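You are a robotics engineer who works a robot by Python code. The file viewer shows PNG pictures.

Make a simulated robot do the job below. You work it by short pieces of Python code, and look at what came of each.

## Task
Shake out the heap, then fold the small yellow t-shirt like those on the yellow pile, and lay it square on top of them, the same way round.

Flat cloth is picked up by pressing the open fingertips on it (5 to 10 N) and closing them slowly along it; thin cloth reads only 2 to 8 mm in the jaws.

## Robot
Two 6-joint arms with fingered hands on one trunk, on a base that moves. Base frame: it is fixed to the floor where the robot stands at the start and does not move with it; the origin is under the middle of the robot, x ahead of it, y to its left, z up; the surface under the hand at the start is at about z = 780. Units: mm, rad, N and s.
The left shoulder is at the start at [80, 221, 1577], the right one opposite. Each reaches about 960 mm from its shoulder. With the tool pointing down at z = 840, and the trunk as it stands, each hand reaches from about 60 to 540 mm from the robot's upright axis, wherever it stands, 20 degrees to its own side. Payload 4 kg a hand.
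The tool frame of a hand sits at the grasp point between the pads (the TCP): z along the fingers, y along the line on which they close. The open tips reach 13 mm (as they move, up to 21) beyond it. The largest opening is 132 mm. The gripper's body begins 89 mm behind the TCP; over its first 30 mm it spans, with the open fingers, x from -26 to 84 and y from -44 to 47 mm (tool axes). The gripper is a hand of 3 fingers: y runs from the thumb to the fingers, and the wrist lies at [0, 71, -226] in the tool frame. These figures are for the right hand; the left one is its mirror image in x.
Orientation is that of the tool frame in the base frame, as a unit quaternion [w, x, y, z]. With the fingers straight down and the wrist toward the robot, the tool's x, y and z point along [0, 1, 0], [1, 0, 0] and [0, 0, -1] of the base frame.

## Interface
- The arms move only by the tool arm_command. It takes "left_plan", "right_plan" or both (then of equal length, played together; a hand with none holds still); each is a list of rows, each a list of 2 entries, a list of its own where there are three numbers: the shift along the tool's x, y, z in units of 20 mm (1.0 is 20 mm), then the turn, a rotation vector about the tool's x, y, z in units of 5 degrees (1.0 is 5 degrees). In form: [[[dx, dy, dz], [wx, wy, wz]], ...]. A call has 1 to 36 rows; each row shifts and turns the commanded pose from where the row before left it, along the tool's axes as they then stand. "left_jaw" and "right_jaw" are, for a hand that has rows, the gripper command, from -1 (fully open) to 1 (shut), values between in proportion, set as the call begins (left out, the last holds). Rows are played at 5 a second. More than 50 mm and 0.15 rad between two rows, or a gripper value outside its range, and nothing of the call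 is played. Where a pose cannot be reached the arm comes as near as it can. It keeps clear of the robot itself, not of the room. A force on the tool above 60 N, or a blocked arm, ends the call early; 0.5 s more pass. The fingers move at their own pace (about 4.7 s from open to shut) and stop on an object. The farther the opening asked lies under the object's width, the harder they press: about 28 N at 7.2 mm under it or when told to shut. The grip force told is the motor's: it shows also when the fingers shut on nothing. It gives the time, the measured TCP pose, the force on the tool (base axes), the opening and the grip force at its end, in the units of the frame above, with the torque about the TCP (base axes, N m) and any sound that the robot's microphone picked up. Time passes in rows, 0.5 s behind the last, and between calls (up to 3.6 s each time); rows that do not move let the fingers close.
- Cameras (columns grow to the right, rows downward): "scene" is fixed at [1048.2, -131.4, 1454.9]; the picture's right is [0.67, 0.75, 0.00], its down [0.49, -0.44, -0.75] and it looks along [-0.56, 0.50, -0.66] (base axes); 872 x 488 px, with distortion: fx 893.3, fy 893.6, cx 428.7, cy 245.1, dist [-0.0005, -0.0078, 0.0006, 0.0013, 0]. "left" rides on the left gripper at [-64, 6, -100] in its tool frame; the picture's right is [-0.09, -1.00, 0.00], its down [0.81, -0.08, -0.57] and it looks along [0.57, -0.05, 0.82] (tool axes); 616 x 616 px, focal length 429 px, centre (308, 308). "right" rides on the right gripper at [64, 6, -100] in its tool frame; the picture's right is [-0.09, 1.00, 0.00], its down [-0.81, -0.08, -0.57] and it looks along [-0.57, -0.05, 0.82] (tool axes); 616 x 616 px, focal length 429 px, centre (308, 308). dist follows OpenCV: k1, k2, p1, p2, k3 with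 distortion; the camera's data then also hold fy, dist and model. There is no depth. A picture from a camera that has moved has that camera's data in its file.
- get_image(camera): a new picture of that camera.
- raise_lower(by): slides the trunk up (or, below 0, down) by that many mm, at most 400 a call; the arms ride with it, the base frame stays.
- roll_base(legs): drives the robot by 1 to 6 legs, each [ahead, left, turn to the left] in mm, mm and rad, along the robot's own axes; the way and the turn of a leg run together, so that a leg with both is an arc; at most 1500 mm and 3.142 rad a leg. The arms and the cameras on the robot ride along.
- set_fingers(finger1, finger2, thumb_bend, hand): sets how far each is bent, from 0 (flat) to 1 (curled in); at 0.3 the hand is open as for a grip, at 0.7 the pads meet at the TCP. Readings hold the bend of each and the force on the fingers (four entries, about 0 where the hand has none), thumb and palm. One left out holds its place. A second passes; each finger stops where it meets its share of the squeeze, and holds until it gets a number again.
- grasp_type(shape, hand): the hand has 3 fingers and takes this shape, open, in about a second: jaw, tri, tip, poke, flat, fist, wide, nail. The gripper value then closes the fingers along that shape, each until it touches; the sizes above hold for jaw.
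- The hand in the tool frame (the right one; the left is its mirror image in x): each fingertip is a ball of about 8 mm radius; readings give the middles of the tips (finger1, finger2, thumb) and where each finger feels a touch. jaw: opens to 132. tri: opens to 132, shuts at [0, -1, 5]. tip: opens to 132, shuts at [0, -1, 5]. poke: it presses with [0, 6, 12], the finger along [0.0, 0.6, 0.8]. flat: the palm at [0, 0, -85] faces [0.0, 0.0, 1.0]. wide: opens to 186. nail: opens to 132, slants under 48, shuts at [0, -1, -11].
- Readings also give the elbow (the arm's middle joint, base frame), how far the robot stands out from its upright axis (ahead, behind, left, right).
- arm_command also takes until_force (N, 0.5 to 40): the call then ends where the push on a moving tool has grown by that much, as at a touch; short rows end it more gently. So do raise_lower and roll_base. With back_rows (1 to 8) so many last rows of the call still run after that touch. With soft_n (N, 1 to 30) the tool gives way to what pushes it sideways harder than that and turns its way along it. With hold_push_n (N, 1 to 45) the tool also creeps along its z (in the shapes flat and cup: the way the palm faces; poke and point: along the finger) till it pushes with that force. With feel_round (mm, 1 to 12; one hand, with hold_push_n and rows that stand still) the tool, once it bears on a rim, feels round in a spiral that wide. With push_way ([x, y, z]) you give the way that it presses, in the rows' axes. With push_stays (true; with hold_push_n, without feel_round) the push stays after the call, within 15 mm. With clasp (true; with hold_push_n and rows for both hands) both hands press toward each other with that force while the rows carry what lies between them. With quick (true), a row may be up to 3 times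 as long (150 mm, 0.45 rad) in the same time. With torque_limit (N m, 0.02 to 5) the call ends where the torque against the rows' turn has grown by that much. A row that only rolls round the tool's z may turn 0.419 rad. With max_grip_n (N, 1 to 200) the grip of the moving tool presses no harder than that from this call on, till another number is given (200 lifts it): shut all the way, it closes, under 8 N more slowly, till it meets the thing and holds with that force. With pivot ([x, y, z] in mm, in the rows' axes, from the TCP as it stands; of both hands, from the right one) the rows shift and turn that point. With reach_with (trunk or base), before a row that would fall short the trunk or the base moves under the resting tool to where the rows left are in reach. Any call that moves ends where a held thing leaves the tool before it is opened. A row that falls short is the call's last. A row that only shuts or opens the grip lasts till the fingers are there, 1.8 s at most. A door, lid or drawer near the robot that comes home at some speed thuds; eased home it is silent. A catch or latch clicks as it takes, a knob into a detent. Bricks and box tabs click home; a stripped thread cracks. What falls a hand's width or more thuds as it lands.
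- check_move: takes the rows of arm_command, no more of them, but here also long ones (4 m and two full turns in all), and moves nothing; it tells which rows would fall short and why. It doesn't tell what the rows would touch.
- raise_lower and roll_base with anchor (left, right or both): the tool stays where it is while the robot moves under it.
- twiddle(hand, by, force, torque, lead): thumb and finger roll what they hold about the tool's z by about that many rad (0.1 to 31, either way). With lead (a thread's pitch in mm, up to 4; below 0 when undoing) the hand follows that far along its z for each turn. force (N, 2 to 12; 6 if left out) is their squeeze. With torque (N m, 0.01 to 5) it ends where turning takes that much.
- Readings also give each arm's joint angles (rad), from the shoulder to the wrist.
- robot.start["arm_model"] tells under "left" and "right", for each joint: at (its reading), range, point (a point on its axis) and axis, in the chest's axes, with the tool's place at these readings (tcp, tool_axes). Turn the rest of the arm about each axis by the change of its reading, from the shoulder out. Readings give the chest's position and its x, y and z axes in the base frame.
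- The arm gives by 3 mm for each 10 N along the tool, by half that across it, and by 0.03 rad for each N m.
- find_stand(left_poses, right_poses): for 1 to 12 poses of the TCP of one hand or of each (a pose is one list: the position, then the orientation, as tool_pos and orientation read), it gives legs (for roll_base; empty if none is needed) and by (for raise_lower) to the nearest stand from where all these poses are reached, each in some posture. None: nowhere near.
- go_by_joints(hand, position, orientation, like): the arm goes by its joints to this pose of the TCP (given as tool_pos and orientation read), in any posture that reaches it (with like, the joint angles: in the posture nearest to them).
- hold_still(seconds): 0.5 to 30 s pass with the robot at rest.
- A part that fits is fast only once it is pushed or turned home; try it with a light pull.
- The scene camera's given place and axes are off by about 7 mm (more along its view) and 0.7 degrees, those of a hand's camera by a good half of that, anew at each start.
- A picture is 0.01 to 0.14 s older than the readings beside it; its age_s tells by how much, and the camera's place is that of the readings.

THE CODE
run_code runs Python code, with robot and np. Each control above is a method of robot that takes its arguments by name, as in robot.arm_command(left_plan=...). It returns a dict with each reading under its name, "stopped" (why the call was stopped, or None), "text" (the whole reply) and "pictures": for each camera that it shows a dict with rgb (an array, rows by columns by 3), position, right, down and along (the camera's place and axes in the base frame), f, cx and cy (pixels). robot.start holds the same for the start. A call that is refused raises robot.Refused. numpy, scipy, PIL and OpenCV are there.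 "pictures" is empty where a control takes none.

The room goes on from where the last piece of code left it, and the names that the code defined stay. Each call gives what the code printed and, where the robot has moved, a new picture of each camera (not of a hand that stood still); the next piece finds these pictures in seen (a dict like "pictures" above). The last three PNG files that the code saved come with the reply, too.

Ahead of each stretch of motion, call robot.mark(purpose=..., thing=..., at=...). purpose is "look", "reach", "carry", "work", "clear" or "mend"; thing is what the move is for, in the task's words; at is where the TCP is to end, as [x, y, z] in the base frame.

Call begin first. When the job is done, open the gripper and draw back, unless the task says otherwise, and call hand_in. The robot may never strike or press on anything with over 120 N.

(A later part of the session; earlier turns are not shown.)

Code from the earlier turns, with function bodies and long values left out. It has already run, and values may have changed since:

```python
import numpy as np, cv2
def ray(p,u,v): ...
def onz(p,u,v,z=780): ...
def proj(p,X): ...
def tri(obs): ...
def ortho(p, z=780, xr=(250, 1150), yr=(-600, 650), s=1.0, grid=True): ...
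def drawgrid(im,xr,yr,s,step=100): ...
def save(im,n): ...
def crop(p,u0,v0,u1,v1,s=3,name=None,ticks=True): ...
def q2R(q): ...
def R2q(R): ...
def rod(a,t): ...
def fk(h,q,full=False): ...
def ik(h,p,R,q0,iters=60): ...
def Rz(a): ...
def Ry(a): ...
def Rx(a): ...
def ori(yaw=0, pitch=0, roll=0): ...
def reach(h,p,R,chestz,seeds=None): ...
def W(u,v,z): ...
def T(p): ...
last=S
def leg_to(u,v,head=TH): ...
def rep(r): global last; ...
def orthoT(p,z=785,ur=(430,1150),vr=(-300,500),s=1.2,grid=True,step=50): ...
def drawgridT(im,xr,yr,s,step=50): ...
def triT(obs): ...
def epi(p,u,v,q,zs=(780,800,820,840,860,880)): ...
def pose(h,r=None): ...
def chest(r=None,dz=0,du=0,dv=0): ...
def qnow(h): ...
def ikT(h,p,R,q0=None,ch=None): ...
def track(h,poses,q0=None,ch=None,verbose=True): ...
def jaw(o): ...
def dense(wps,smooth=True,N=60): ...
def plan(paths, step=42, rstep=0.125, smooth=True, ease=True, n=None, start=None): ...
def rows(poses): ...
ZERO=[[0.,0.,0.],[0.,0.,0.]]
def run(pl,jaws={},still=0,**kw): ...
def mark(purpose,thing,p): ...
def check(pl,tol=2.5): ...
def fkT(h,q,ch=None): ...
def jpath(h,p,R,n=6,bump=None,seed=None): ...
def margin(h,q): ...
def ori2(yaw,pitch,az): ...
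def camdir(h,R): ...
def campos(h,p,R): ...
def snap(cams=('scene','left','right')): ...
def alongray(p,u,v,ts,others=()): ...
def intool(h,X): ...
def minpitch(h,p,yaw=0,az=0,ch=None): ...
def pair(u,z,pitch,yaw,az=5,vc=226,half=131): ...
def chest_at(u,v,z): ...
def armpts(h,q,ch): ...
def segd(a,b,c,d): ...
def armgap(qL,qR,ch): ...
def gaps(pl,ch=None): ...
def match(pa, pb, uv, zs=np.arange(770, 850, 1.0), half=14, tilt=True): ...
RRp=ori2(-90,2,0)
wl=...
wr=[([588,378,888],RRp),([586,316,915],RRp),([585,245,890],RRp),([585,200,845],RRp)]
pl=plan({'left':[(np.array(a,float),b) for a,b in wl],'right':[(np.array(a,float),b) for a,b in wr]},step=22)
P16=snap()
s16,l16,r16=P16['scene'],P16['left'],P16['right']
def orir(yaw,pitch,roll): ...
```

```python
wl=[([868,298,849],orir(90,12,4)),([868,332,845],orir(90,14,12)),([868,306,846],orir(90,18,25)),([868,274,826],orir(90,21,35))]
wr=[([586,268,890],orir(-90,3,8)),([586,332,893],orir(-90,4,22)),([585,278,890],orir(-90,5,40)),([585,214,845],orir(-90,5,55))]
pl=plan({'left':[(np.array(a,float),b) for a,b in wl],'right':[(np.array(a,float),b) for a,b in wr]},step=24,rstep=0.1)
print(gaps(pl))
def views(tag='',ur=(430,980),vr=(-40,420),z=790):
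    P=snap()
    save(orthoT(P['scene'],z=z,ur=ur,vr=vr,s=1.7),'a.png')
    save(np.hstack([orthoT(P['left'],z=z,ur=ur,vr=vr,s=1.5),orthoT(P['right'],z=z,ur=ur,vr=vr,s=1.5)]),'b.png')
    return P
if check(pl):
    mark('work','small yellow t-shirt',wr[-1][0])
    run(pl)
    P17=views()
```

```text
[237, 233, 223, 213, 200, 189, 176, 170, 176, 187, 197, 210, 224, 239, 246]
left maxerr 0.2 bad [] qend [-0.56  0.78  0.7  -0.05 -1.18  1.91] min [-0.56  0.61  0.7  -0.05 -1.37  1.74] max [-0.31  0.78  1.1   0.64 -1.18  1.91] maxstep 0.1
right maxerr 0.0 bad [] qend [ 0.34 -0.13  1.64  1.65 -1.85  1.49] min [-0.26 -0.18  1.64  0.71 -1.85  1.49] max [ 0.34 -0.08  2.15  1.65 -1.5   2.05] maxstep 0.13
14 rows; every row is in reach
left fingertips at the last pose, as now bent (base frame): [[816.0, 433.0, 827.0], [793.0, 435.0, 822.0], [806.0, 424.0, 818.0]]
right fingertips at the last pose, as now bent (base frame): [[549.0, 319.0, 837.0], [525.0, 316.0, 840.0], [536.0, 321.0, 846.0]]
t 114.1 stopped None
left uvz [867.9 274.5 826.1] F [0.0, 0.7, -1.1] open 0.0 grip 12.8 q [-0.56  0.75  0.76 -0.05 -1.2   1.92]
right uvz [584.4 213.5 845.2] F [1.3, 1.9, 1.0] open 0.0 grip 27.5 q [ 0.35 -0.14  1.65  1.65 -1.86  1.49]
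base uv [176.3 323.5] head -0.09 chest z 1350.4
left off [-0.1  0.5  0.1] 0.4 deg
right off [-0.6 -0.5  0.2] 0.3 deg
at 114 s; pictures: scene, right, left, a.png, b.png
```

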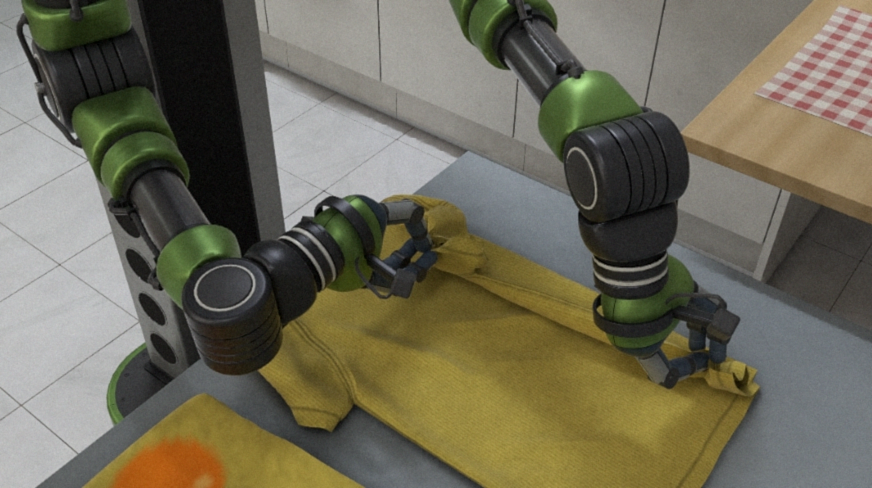

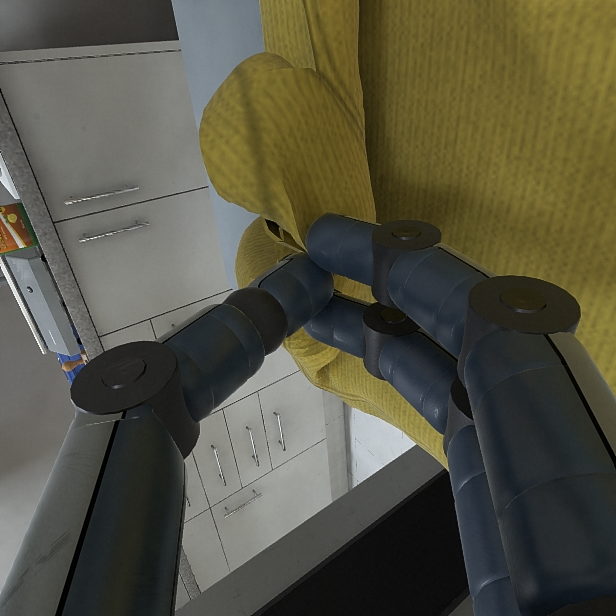

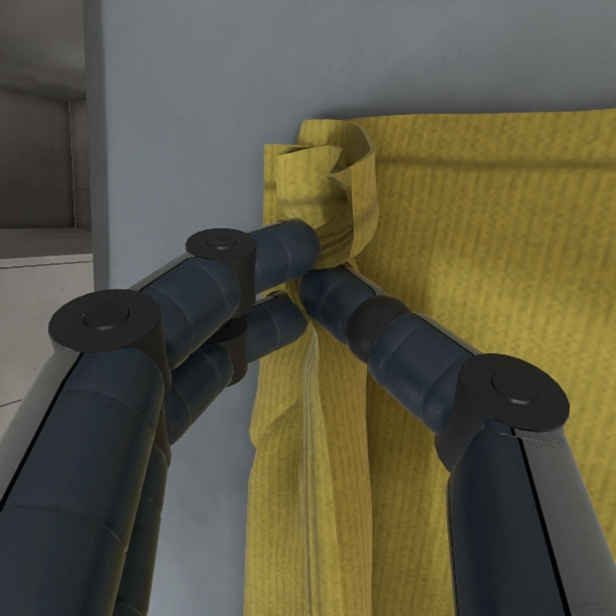

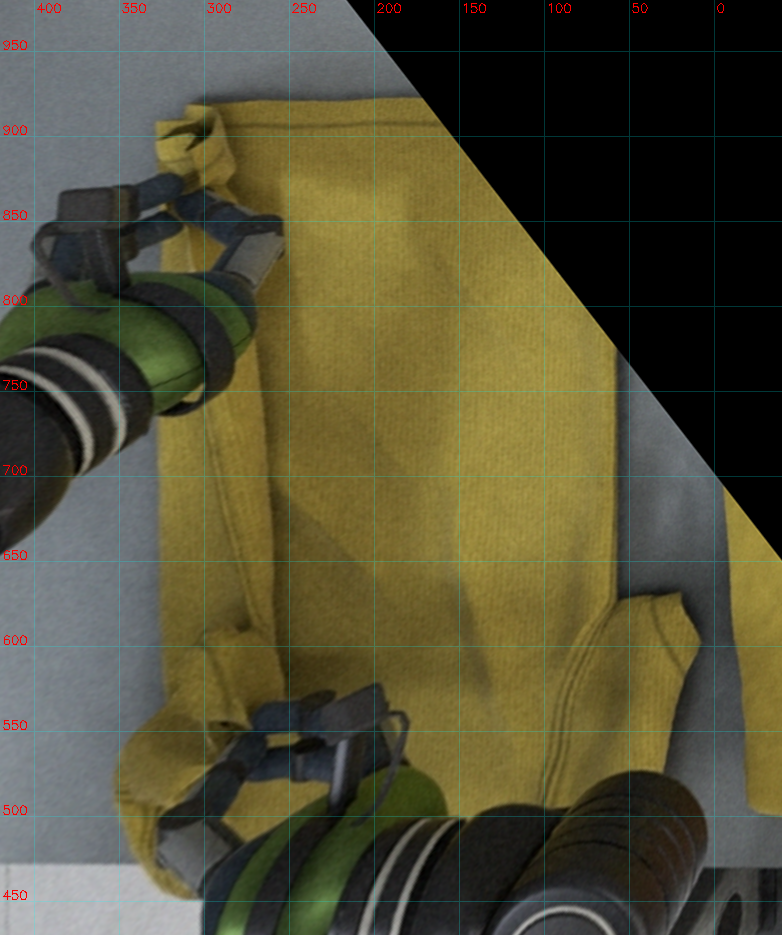

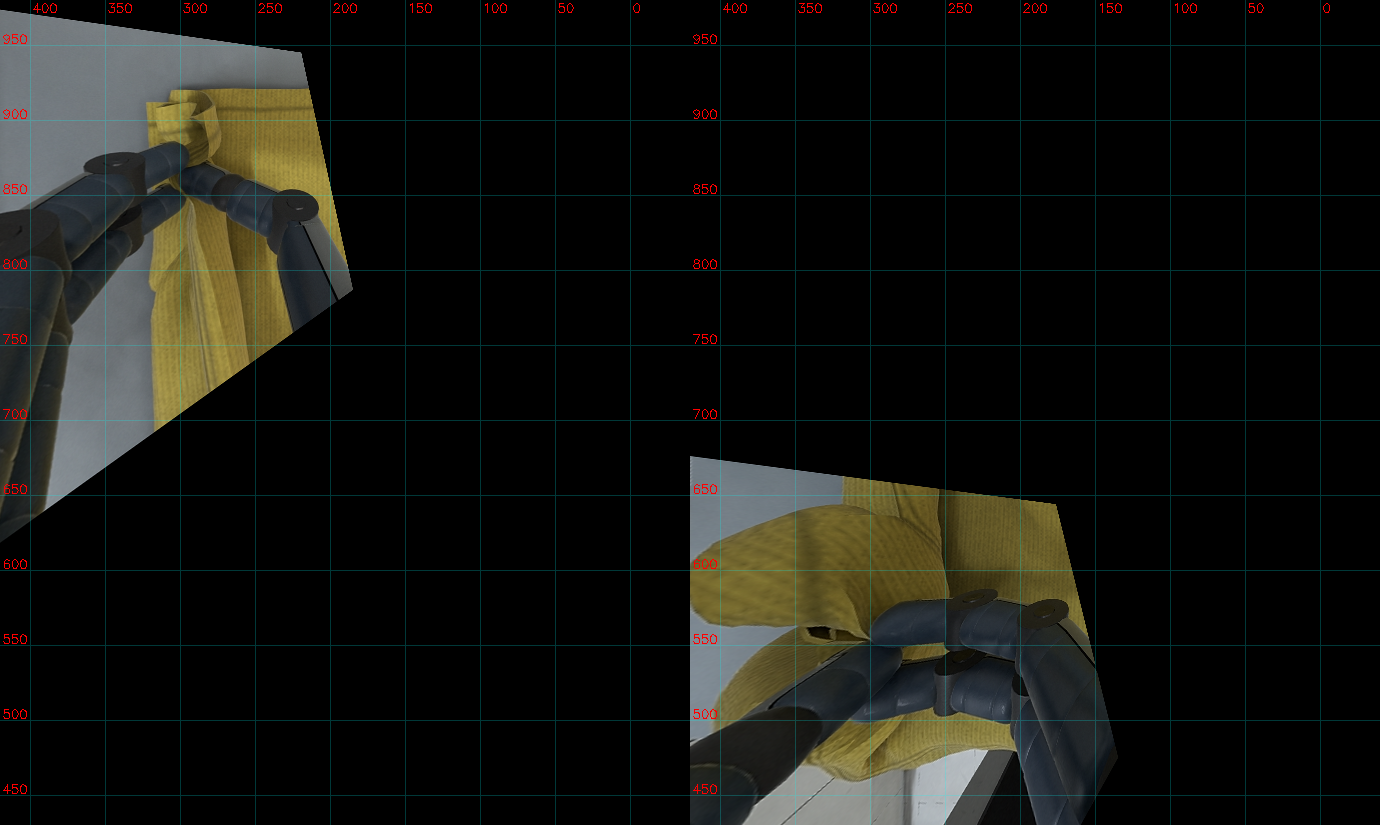

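```python
wl=[([868,268,823],orir(90,21,36)),([866,252,822],orir(90,22,36)),([862,228,824],orir(90,24,33)),([850,222,860],orir(90,20,20)),([835,260,925],orir(90,14,0))]
wr=[([585,202,841],orir(-90,5,56)),([585,180,840],orir(-90,5,56)),([585,150,843],orir(-90,5,52)),([585,140,880],orir(-90,5,30)),([590,190,940],orir(-90,6,0))]
L=[(np.array(a,float),b) for a,b in wl];Rr_=[(np.array(a,float),b) for a,b in wr]
pl1=plan({'left':L[:3],'right':Rr_[:3]},n=7,ease=False)
pl2=plan({'left':L[3:],'right':Rr_[3:]},start={h:pl1[h][-1] for h in pl1},rstep=0.13)
pl={h:pl1[h]+pl2[h][1:] for h in pl1}
print(gaps(pl))
if check(pl):
    mark('clear','small yellow t-shirt',wr[-1][0])
    run(pl,{'left':24,'right':24})
    P18=views()
```

```text
[245, 251, 251, 249, 247, 245, 243, 241, 242, 245, 247, 249, 251, 244, 234, 228]
left maxerr 0.1 bad [] qend [-0.38  0.57  1.37  0.56 -1.46  1.94] min [-0.62  0.57  0.57 -0.08 -1.46  1.92] max [-0.38  0.84  1.37  0.56 -1.08  1.95] maxstep 0.13
right maxerr 0.2 bad [] qend [-0.06 -0.03  2.3   0.76 -1.98  2.02] min [-0.06 -0.13  1.58  0.76 -2.01  1.47] max [ 0.5  -0.03  2.3   1.65 -1.85  2.02] maxstep 0.15
15 rows; every row is in reach
left fingertips at the last pose, as now bent (base frame): [[786.0, 413.0, 922.0], [763.0, 411.0, 917.0], [777.0, 400.0, 920.0]]
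right fingertips at the last pose, as now bent (base frame): [[559.0, 290.0, 935.0], [535.0, 289.0, 934.0], [545.0, 298.0, 936.0]]
t 117.5 stopped None
left uvz [834.6 260.5 925.5] F [0.5, -0.1, -1.1] open 25.7 grip 0.1 q [-0.39  0.56  1.4   0.56 -1.47  1.95]
right uvz [589.6 190.5 940.4] F [0.2, -1.0, 0.1] open 24.1 grip 0.1 q [-0.06 -0.05  2.32  0.77 -1.98  2.02]
base uv [176.3 323.5] head -0.09 chest z 1350.4
left off [-0.4  0.5  0.5] 0.4 deg
right off [-0.4  0.5  0.4] 0.2 deg
at 118 s; pictures: scene, right, left, a.png, b.png
```

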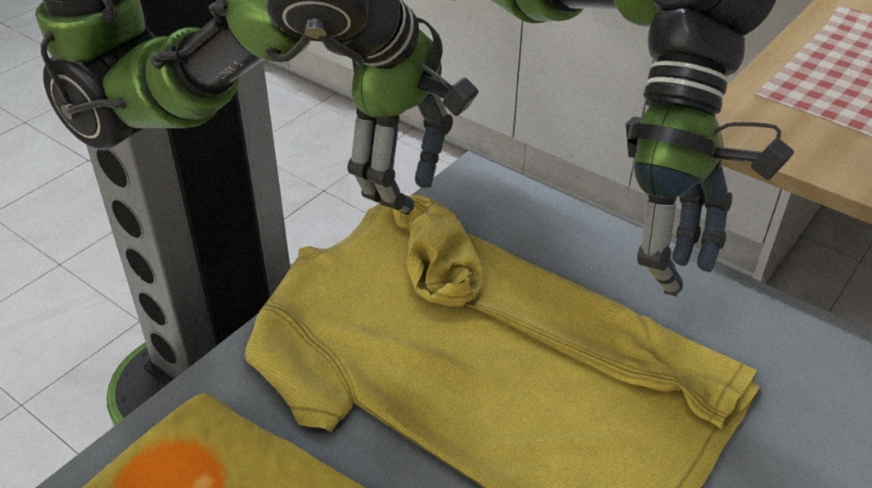

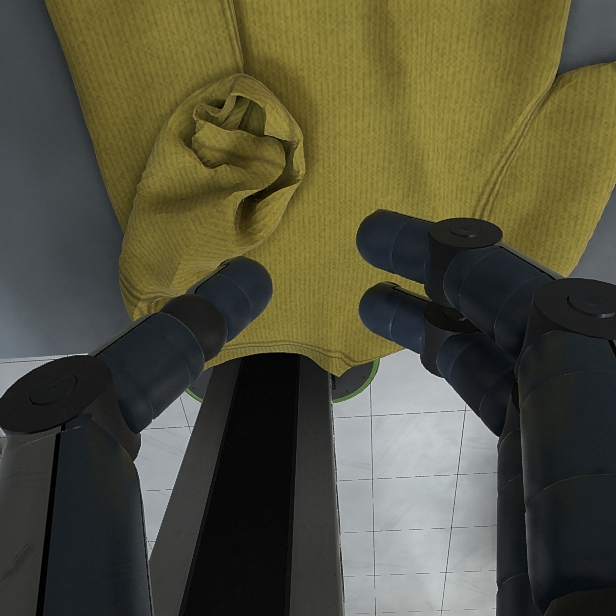

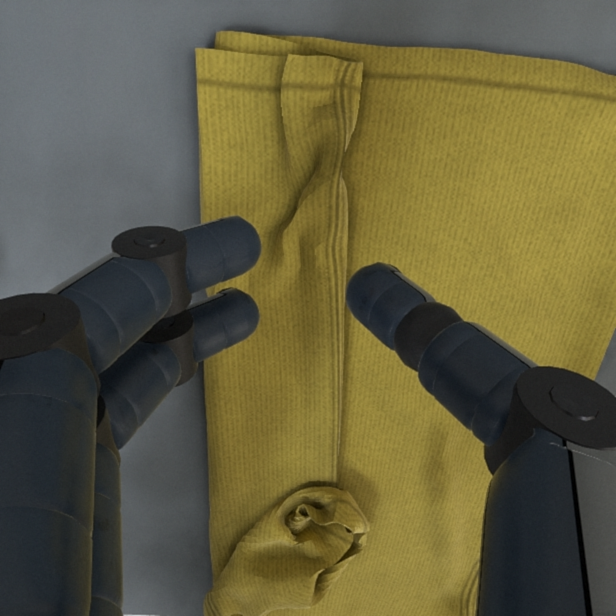

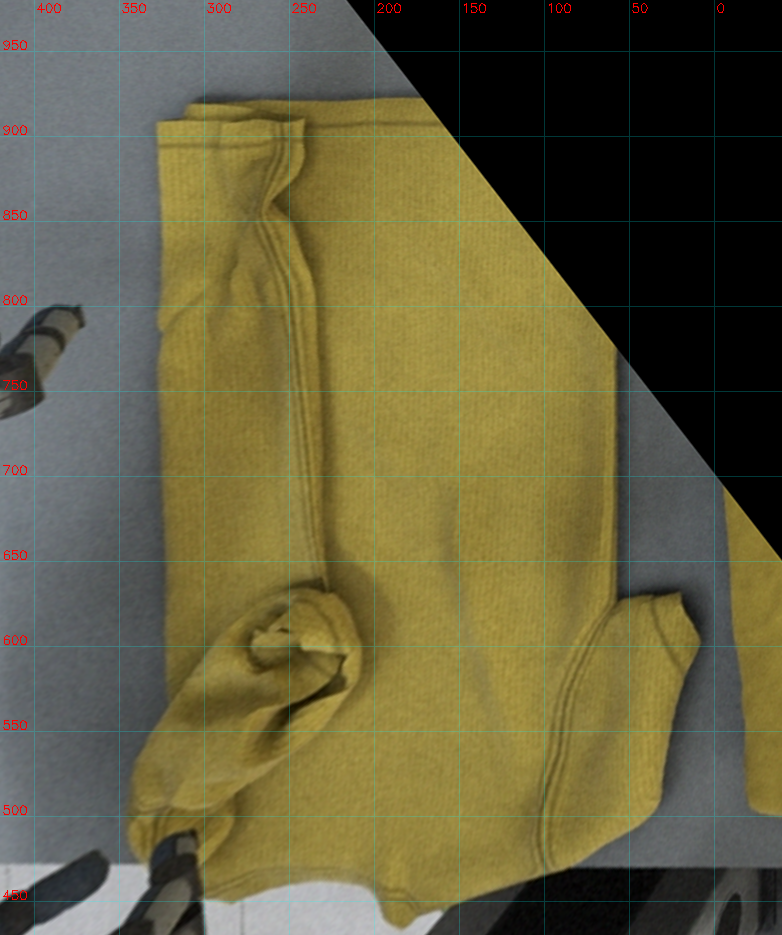

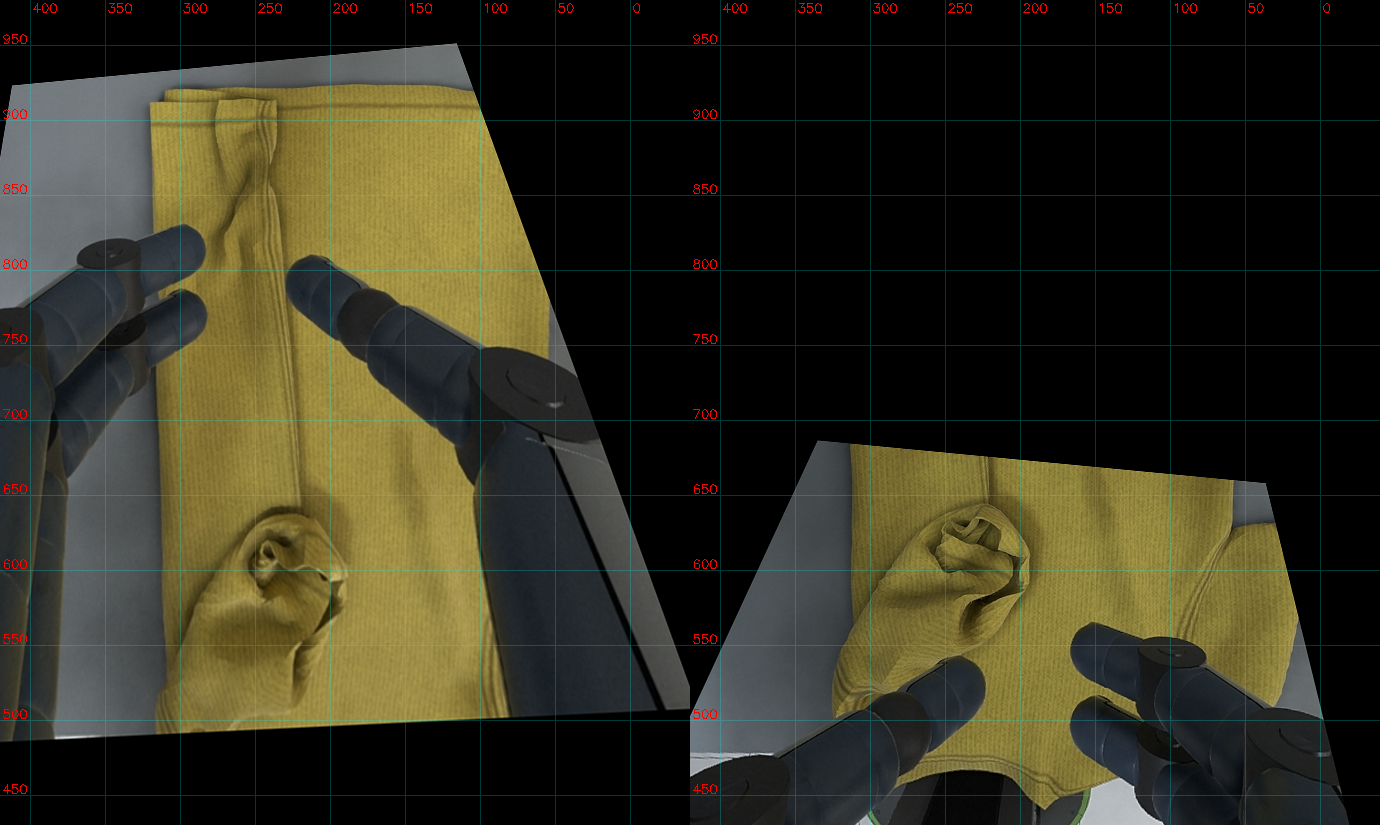

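```python
s18,l18,r18=P18['scene'],P18['left'],P18['right']
crop(r18,105,55,325,335,4,'a.png');crop(s18,360,180,500,320,7,'b.png');crop(l18,195,470,385,616,5,'c.png')
for uv in ((215,120),(240,100),(260,160),(295,150),(240,85),(200,200),(150,240),(140,290),(250,240),(270,200)):
    print(uv,match(r18,s18,uv,half=10),match(r18,l18,uv,half=10))
```

```text
(215, 120) (array([621.8, 245.1, 770. ]), 0.68) (array([626.1, 233. , 826. ]), 0.67)
(240, 100) (array([634.3, 216.6, 846. ]), 0.37) (array([631.2, 227.8, 775. ]), 0.47)
(260, 160) (array([604.9, 215.6, 818. ]), 0.65) (array([602. , 217.8, 801. ]), 0.74)
(295, 150) (array([607.4, 197.5, 814. ]), 0.62) (array([606.2, 197.9, 806. ]), 0.66)
(240, 85) (array([639.2, 221.6, 807. ]), 0.34) (array([638.7, 226.3, 776. ]), 0.19)
(200, 200) (array([590.7, 246.8, 831. ]), 0.9) (array([588.8, 249.1, 823. ]), 0.77)
(150, 240) (array([575.5, 273.5, 841. ]), 0.9) (array([569.6, 281.2, 823. ]), 0.8)
(140, 290) (array([548.9, 286.1, 842. ]), 0.83) (array([531.3, 304.9, 804. ]), 0.64)
(250, 240) (array([566. , 225.9, 827. ]), 0.63) (array([565.7, 226. , 826. ]), 0.81)
(270, 200) (array([585.7, 212.6, 824. ]), 0.88) (array([574. , 218.1, 779. ]), 0.61)
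at 118 s; pictures: a.png, b.png, c.png
```

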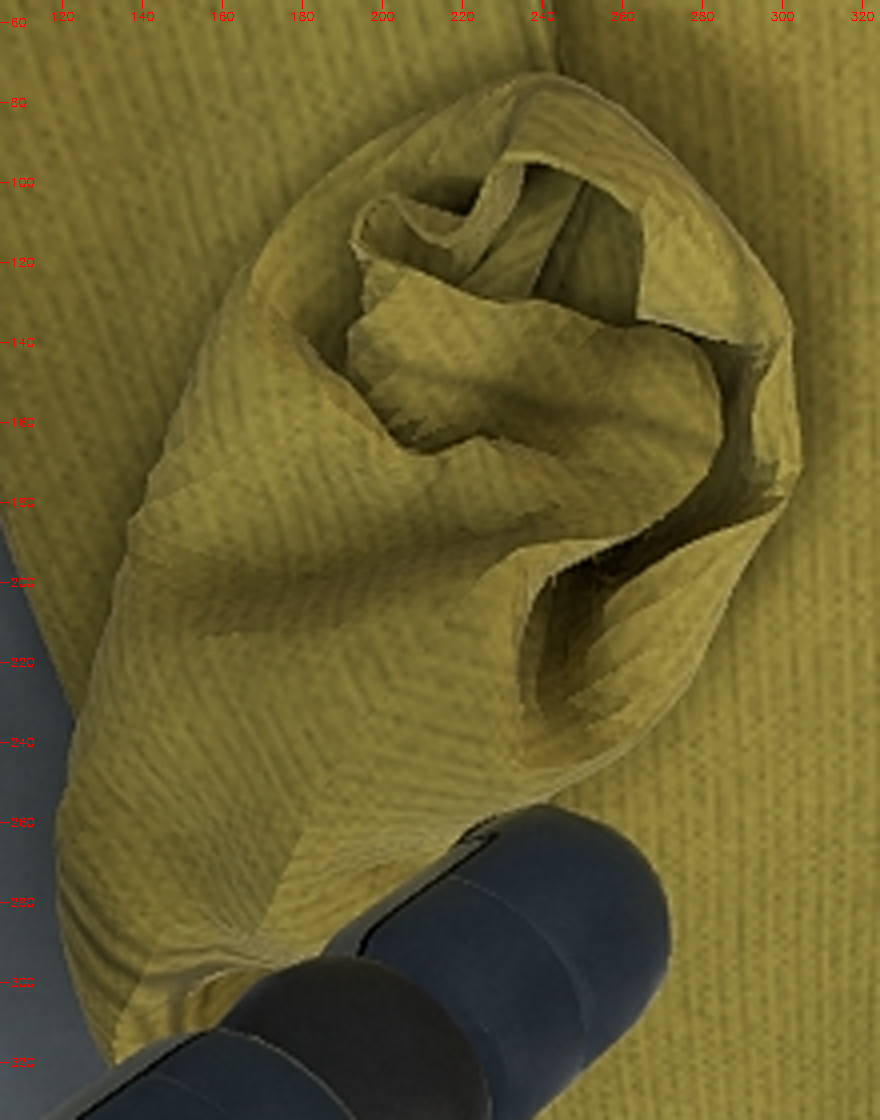

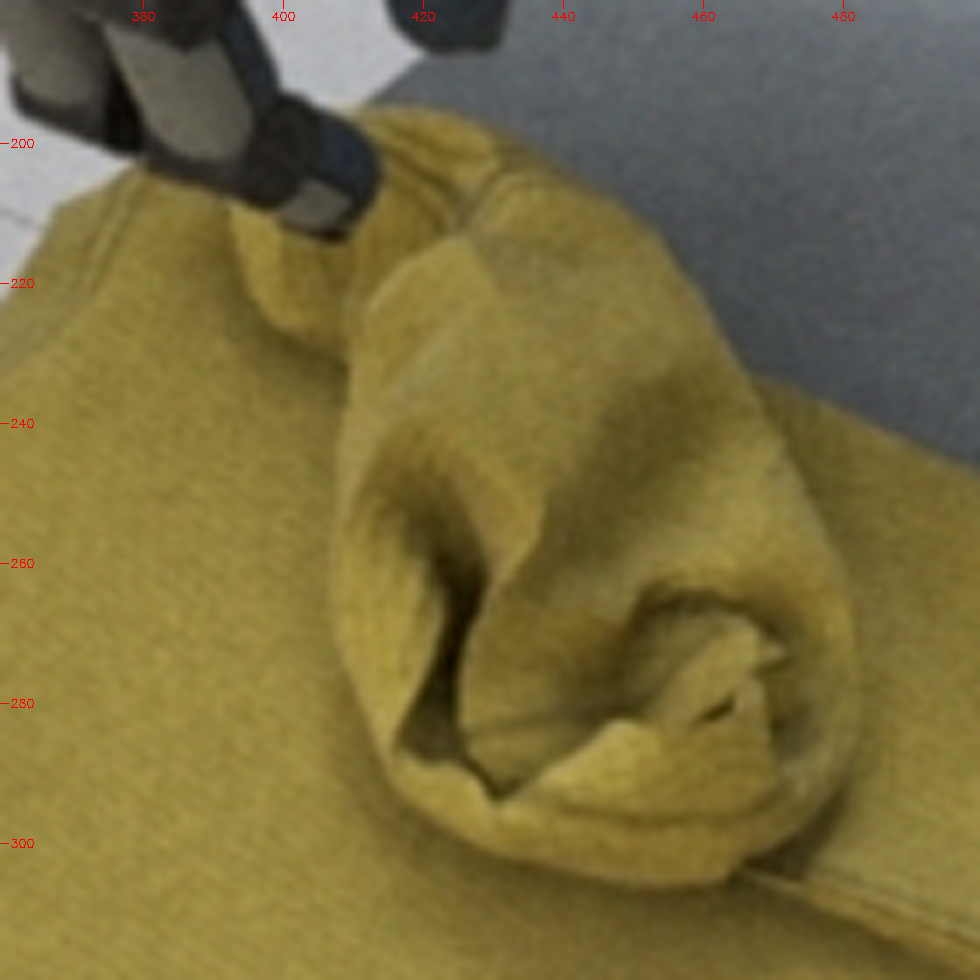

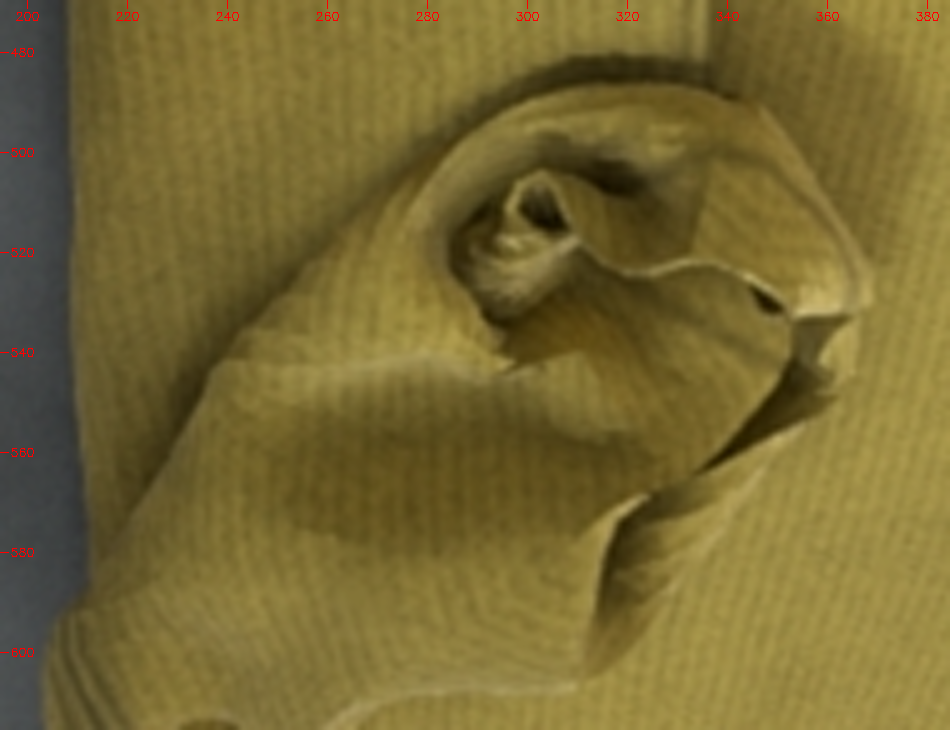

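```python
G=np.array([598,211,815.]);Rg=orir(-90,4,0)
pl=plan({'right':[(np.array([598,209,860.]),Rg),(G,Rg)]},step=30)
if check(pl):
    mark('mend','small yellow t-shirt',G)
    run(pl,{'right':32})
    pa=robot.get_image(camera='right')['pictures']['right'];save(pa['rgb'],'a.png')
    r=rep(robot.arm_command(right_plan=[ZERO]*7,right_jaw=1.0))
    e=np.array([566,166,834.])
    pl=plan({'right':[(np.array([588,198,838.]),orir(-92,4,8)),(e,orir(-100,4,28))]},step=14,rstep=0.09)
    if check(pl):
        mark('mend','small yellow t-shirt',e)
        run(pl)
```

```text
right maxerr 0.0 bad [] qend [-0.12 -0.12  2.    0.69 -1.68  1.81] min [-0.12 -0.12  2.    0.69 -1.98  1.81] max [-0.06 -0.03  2.3   0.77 -1.68  2.02] maxstep 0.06
6 rows; every row is in reach
right fingertips at the last pose, as now bent (base frame): [[566.0, 298.0, 810.0], [543.0, 294.0, 809.0], [547.0, 336.0, 810.0]]
t 119.2 stopped None
left uvz [835.  260.3 925.4] F [0.4, 0.1, -1.2] open 25.7 grip 0.1 q [-0.39  0.56  1.4   0.56 -1.47  1.95]
right uvz [598.7 210.8 814.1] F [-0.3, 0.0, 0.5] open 31.7 grip 0.0 q [-0.12 -0.13  2.01  0.69 -1.67  1.81]
base uv [176.4 323.5] head -0.09 chest z 1350.4
right off [ 0.7 -0.2 -0.9] 0.3 deg
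t 122.6 stopped None
left uvz [834.9 260.4 925.5] F [0.5, 0.1, -1.3] open 25.7 grip 0.0 q [-0.39  0.56  1.4   0.56 -1.47  1.95]
right uvz [598.7 210.9 814.3] F [-0.3, -0.3, 0.4] open 0.0 grip 27.9 q [-0.12 -0.14  2.01  0.69 -1.67  1.81]
base uv [176.3 323.5] head -0.09 chest z 1350.4
right maxerr 0.1 bad [] qend [ 0.34 -0.22  1.96  1.22 -1.79  1.7 ] min [-0.12 -0.22  1.96  0.69 -1.79  1.7 ] max [ 0.34 -0.12  2.06  1.22 -1.67  1.81] maxstep 0.08
8 rows; every row is in reach
right fingertips at the last pose, as now bent (base frame): [[539.0, 269.0, 833.0], [515.0, 268.0, 832.0], [527.0, 262.0, 831.0]]
t 124.8 stopped None
left uvz [835.  260.2 925.4] F [0.3, -0.1, -1.1] open 25.7 grip 0.1 q [-0.39  0.56  1.4   0.56 -1.47  1.95]
right uvz [565.8 166.1 834.5] F [1.0, 1.4, 0.7] open 0.0 grip 1.9 q [ 0.35 -0.23  1.98  1.22 -1.79  1.7 ]
base uv [176.3 323.5] head -0.09 chest z 1350.4
right off [-0.2  0.1  0.5] 0.1 deg
at 125 s; pictures: scene, right, a.png
```

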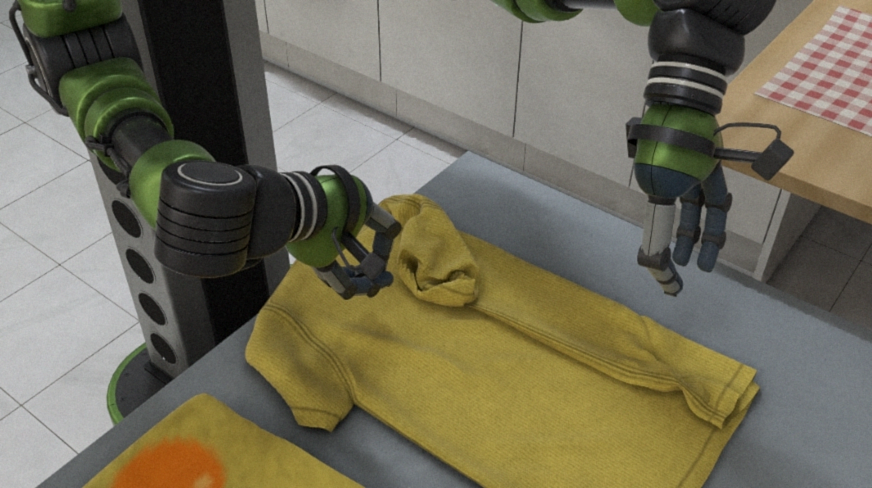

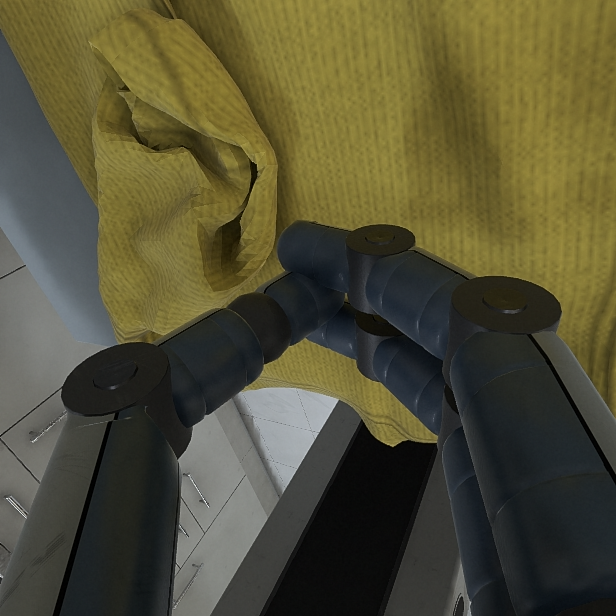

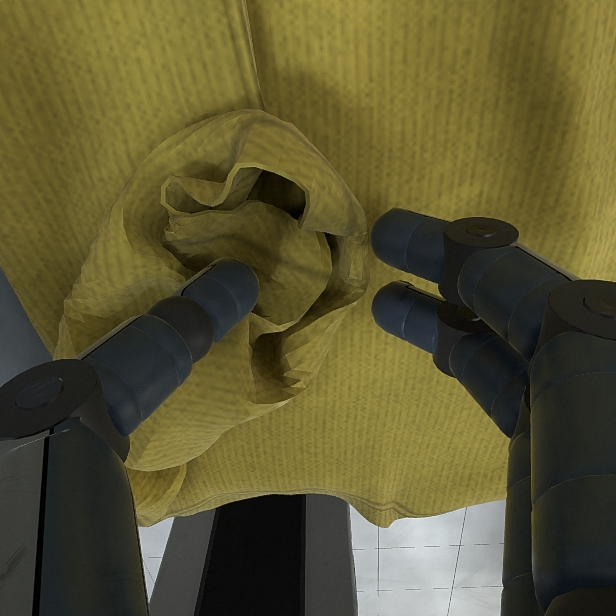

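```python
P19=snap();s19,l19,r19=P19['scene'],P19['left'],P19['right']
crop(r19,70,0,310,350,3.2,'a.png');crop(s19,360,180,500,320,7,'b.png');crop(l19,195,470,385,616,5,'c.png')
for uv in ((255,165),(235,235),(200,140),(140,120),(100,45),(180,80),(150,200),(150,280),(250,260),(260,200)):
    print(uv,match(r19,s19,uv,half=10),match(r19,l19,uv,half=10))
print(last['right_fingertips'])
```

```text
(255, 165) (array([604.8, 158.9, 849. ]), -0.09) (array([587.7, 218.5, 775. ]), 0.57)
(235, 235) (array([567.6, 220.7, 798. ]), 0.71) (array([572.5, 210. , 809. ]), 0.62)
(200, 140) (array([601. , 245.6, 772. ]), 0.46) (array([605.1, 216.4, 802. ]), 0.85)
(140, 120) (array([616.8, 216. , 823. ]), 0.49) (array([615.9, 240.9, 802. ]), 0.55)
(100, 45) (array([645.8, 280.9, 772. ]), 0.47) (array([638.1, 226.1, 817. ]), 0.53)
(180, 80) (array([622.9, 186.3, 832. ]), 0.59) (array([622.5, 169.9, 849. ]), 0.67)
(150, 200) (array([590.1, 240.9, 813. ]), 0.88) (array([587.7, 251.4, 805. ]), 0.86)
(150, 280) (array([532.2, 320.6, 777. ]), 0.14) (array([558. , 257.4, 818. ]), 0.76)
(250, 260) (array([550.9, 227.4, 788. ]), 0.9) (array([561.7, 208.3, 808. ]), 0.77)
(260, 200) (array([597.7, 160.5, 849. ]), 0.33) (array([591.4, 176.3, 830. ]), 0.57)
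[[11.6, -1.6, 3.2], [-12.1, 1.0, 4.4], [-0.8, -1.1, -0.6]]
at 125 s; pictures: a.png, b.png, c.png
```

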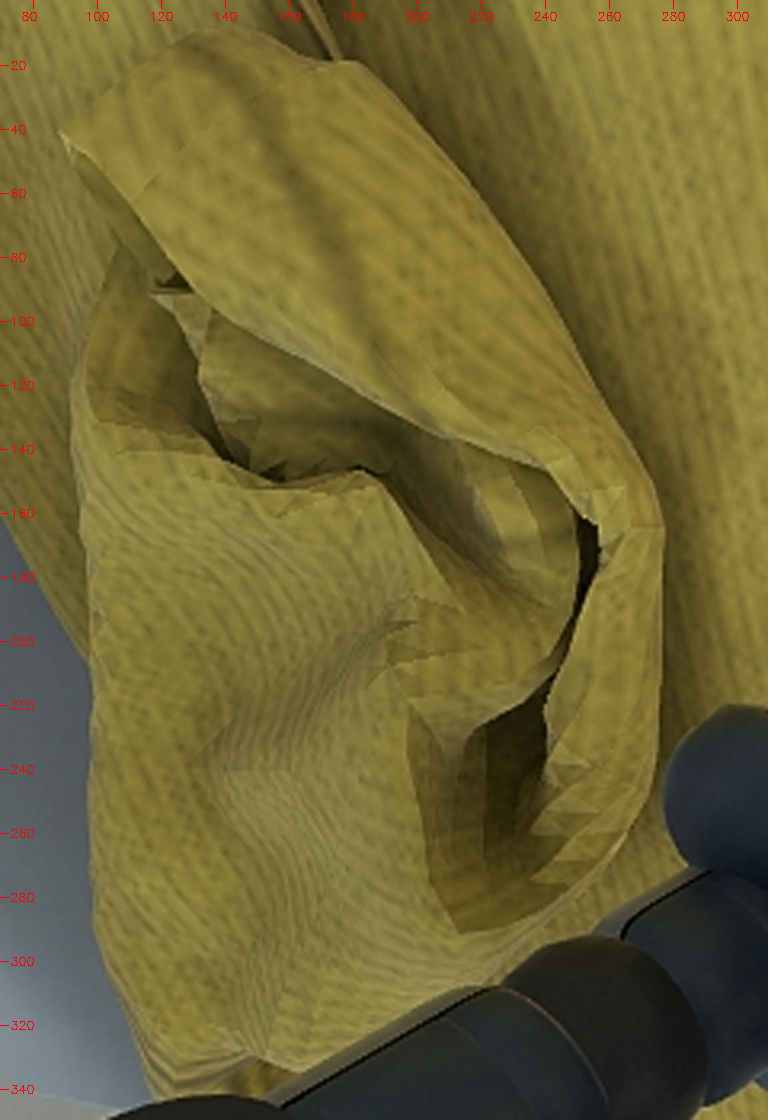

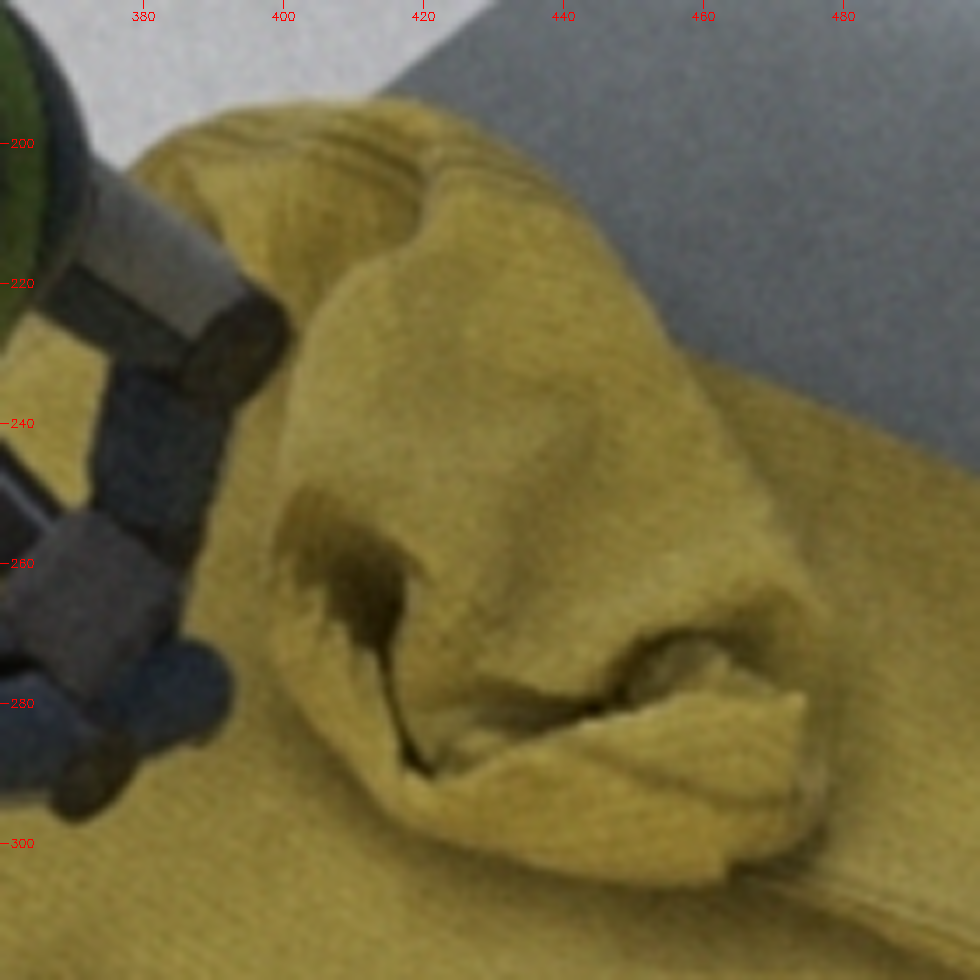

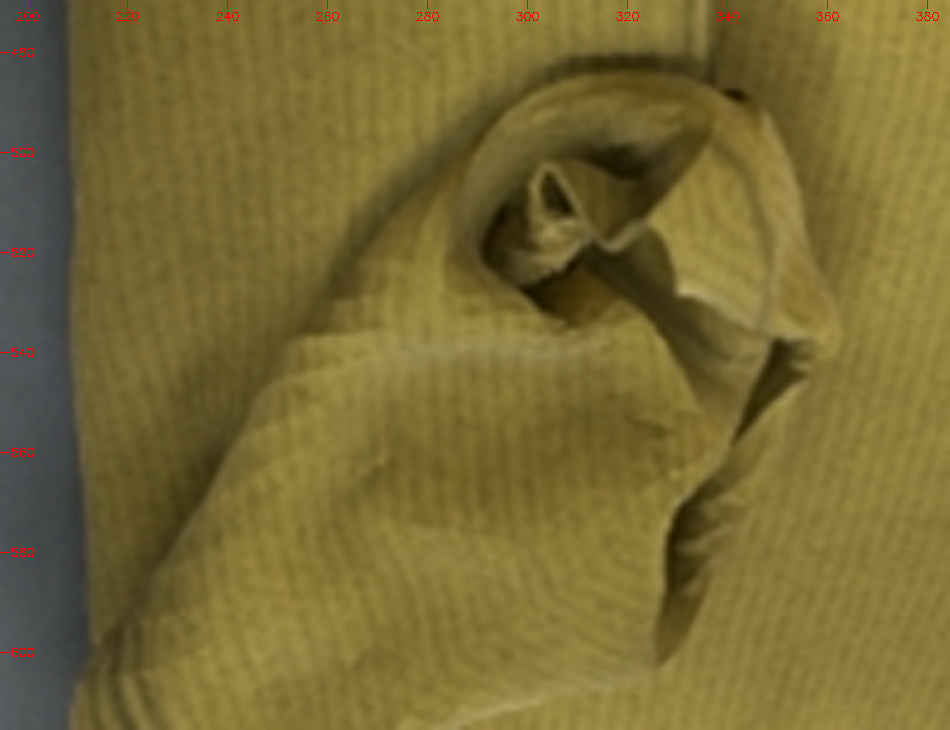

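```python
def gap(h):
    f=np.array(last[h+'_fingertips']);return round(float((f[0,1]+f[1,1])/2-f[2,1]),1)
G=np.array([596,210,801.]);Rg=orir(-90,3,0)
pl1=plan({'right':[(np.array([585,190,850.]),orir(-94,4,12)),(np.array([596,209,842.]),Rg)]},step=14,rstep=0.09)
pl2=plan({'right':[(G,Rg)]},start={'right':pl1['right'][-1]},step=14)
pl={'right':pl1['right']+pl2['right'][1:]}
if check(pl):
    mark('mend','small yellow t-shirt',G)
    run(pl,{'right':32})
    pa=robot.get_image(camera='right')['pictures']['right'];save(pa['rgb'],'a.png')
    r=rep(robot.arm_command(right_plan=[ZERO]*7,right_jaw=1.0));print('gap',gap('right'))
    e=np.array([584,196,828.])
    pl=plan({'right':[(np.array([594,207,815.]),orir(-90,3,2)),(e,orir(-94,4,10))]},step=14,rstep=0.09)
    if gap('right')>5 and check(pl):
        mark('mend','small yellow t-shirt',e)
        run(pl);print('gap',gap('right'))
```

```text
right maxerr 0.1 bad [] qend [-0.12 -0.12  1.96  0.69 -1.66  1.8 ] min [-0.12 -0.22  1.96  0.69 -1.79  1.7 ] max [ 0.34 -0.1   2.08  1.22 -1.66  1.87] maxstep 0.09
11 rows; every row is in reach
right fingertips at the last pose, as now bent (base frame): [[560.0, 317.0, 798.0], [537.0, 311.0, 796.0], [548.0, 315.0, 801.0]]
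t 127.5 stopped None
left uvz [834.8 260.4 925.6] F [0.4, 0.0, -1.2] open 25.7 grip 0.1 q [-0.39  0.56  1.4   0.56 -1.47  1.95]
right uvz [595.6 210.1 801. ] F [-0.3, -0.1, 1.2] open 32.3 grip 0.0 q [-0.12 -0.14  1.98  0.69 -1.66  1.8 ]
base uv [176.3 323.5] head -0.09 chest z 1350.4
right off [-0.4  0.1  0. ] 0.2 deg
t 131.2 stopped None
left uvz [834.9 260.4 925.5] F [0.4, 0.1, -1.4] open 25.7 grip 0.1 q [-0.39  0.56  1.4   0.56 -1.47  1.95]
right uvz [595.6 210.2 801.1] F [-0.2, 0.4, 1.4] open 0.0 grip 28.3 q [-0.12 -0.14  1.98  0.69 -1.66  1.8 ]
base uv [176.3 323.5] head -0.09 chest z 1350.4
gap 13.8
right maxerr 0.1 bad [] qend [ 0.04 -0.18  2.04  0.88 -1.69  1.78] min [-0.12 -0.18  1.96  0.69 -1.69  1.78] max [ 0.04 -0.12  2.04  0.88 -1.66  1.8 ] maxstep 0.08
4 rows; every row is in reach
right fingertips at the last pose, as now bent (base frame): [[552.0, 296.0, 823.0], [528.0, 293.0, 820.0], [539.0, 307.0, 825.0]]
t 132.6 stopped None
left uvz [835.  260.3 925.4] F [0.5, 0.1, -1.5] open 25.7 grip 0.1 q [-0.39  0.56  1.4   0.56 -1.47  1.95]
right uvz [584.3 195.6 827.6] F [0.4, 0.8, -0.3] open 0.0 grip 27.9 q [ 0.04 -0.19  2.05  0.88 -1.7   1.78]
base uv [176.3 323.5] head -0.09 chest z 1350.4
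right off [ 0.3 -0.4 -0.4] 0.5 deg
gap 13.5
at 133 s; pictures: scene, right, a.png
```

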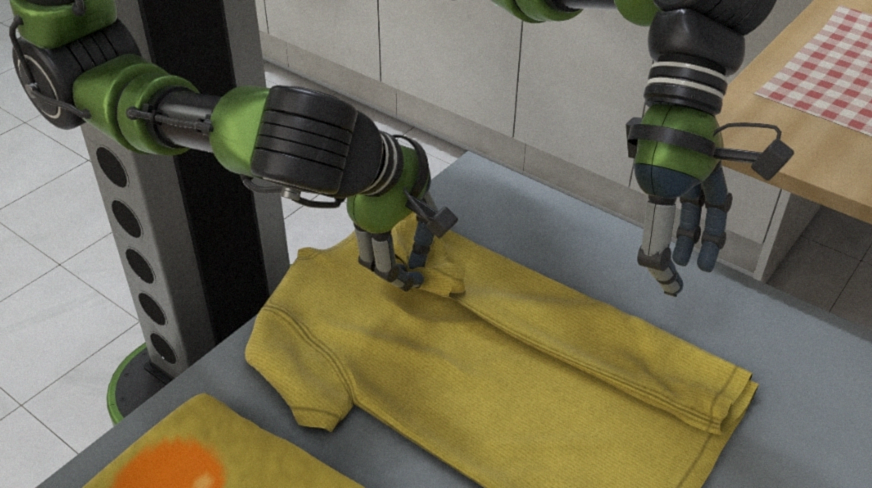

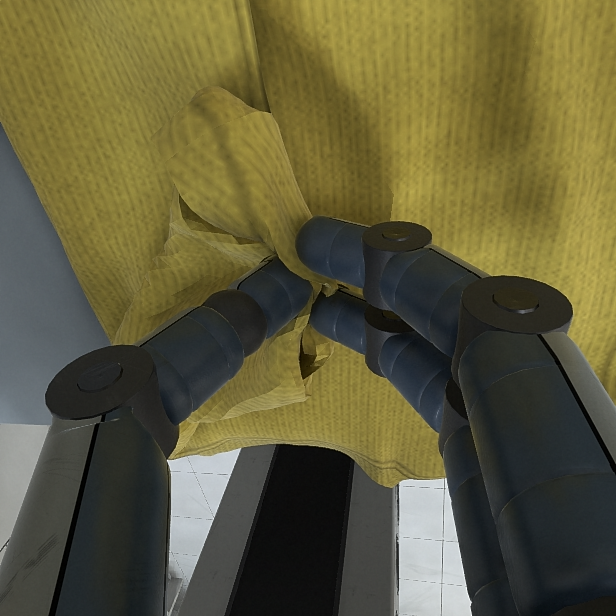

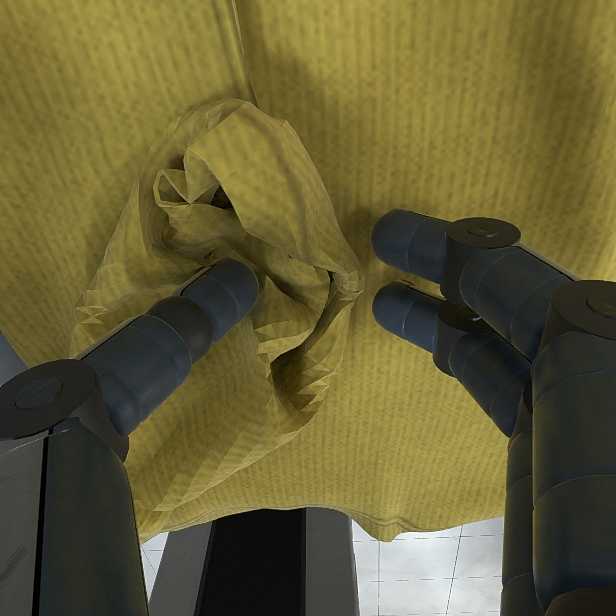

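```python
P20=views()
save(np.hstack([crop(P20['scene'],350,180,500,320,5),crop(P20['left'],190,476,380,616,5)]),'c.png')
```

```text
at 133 s; pictures: a.png, b.png, c.png
```

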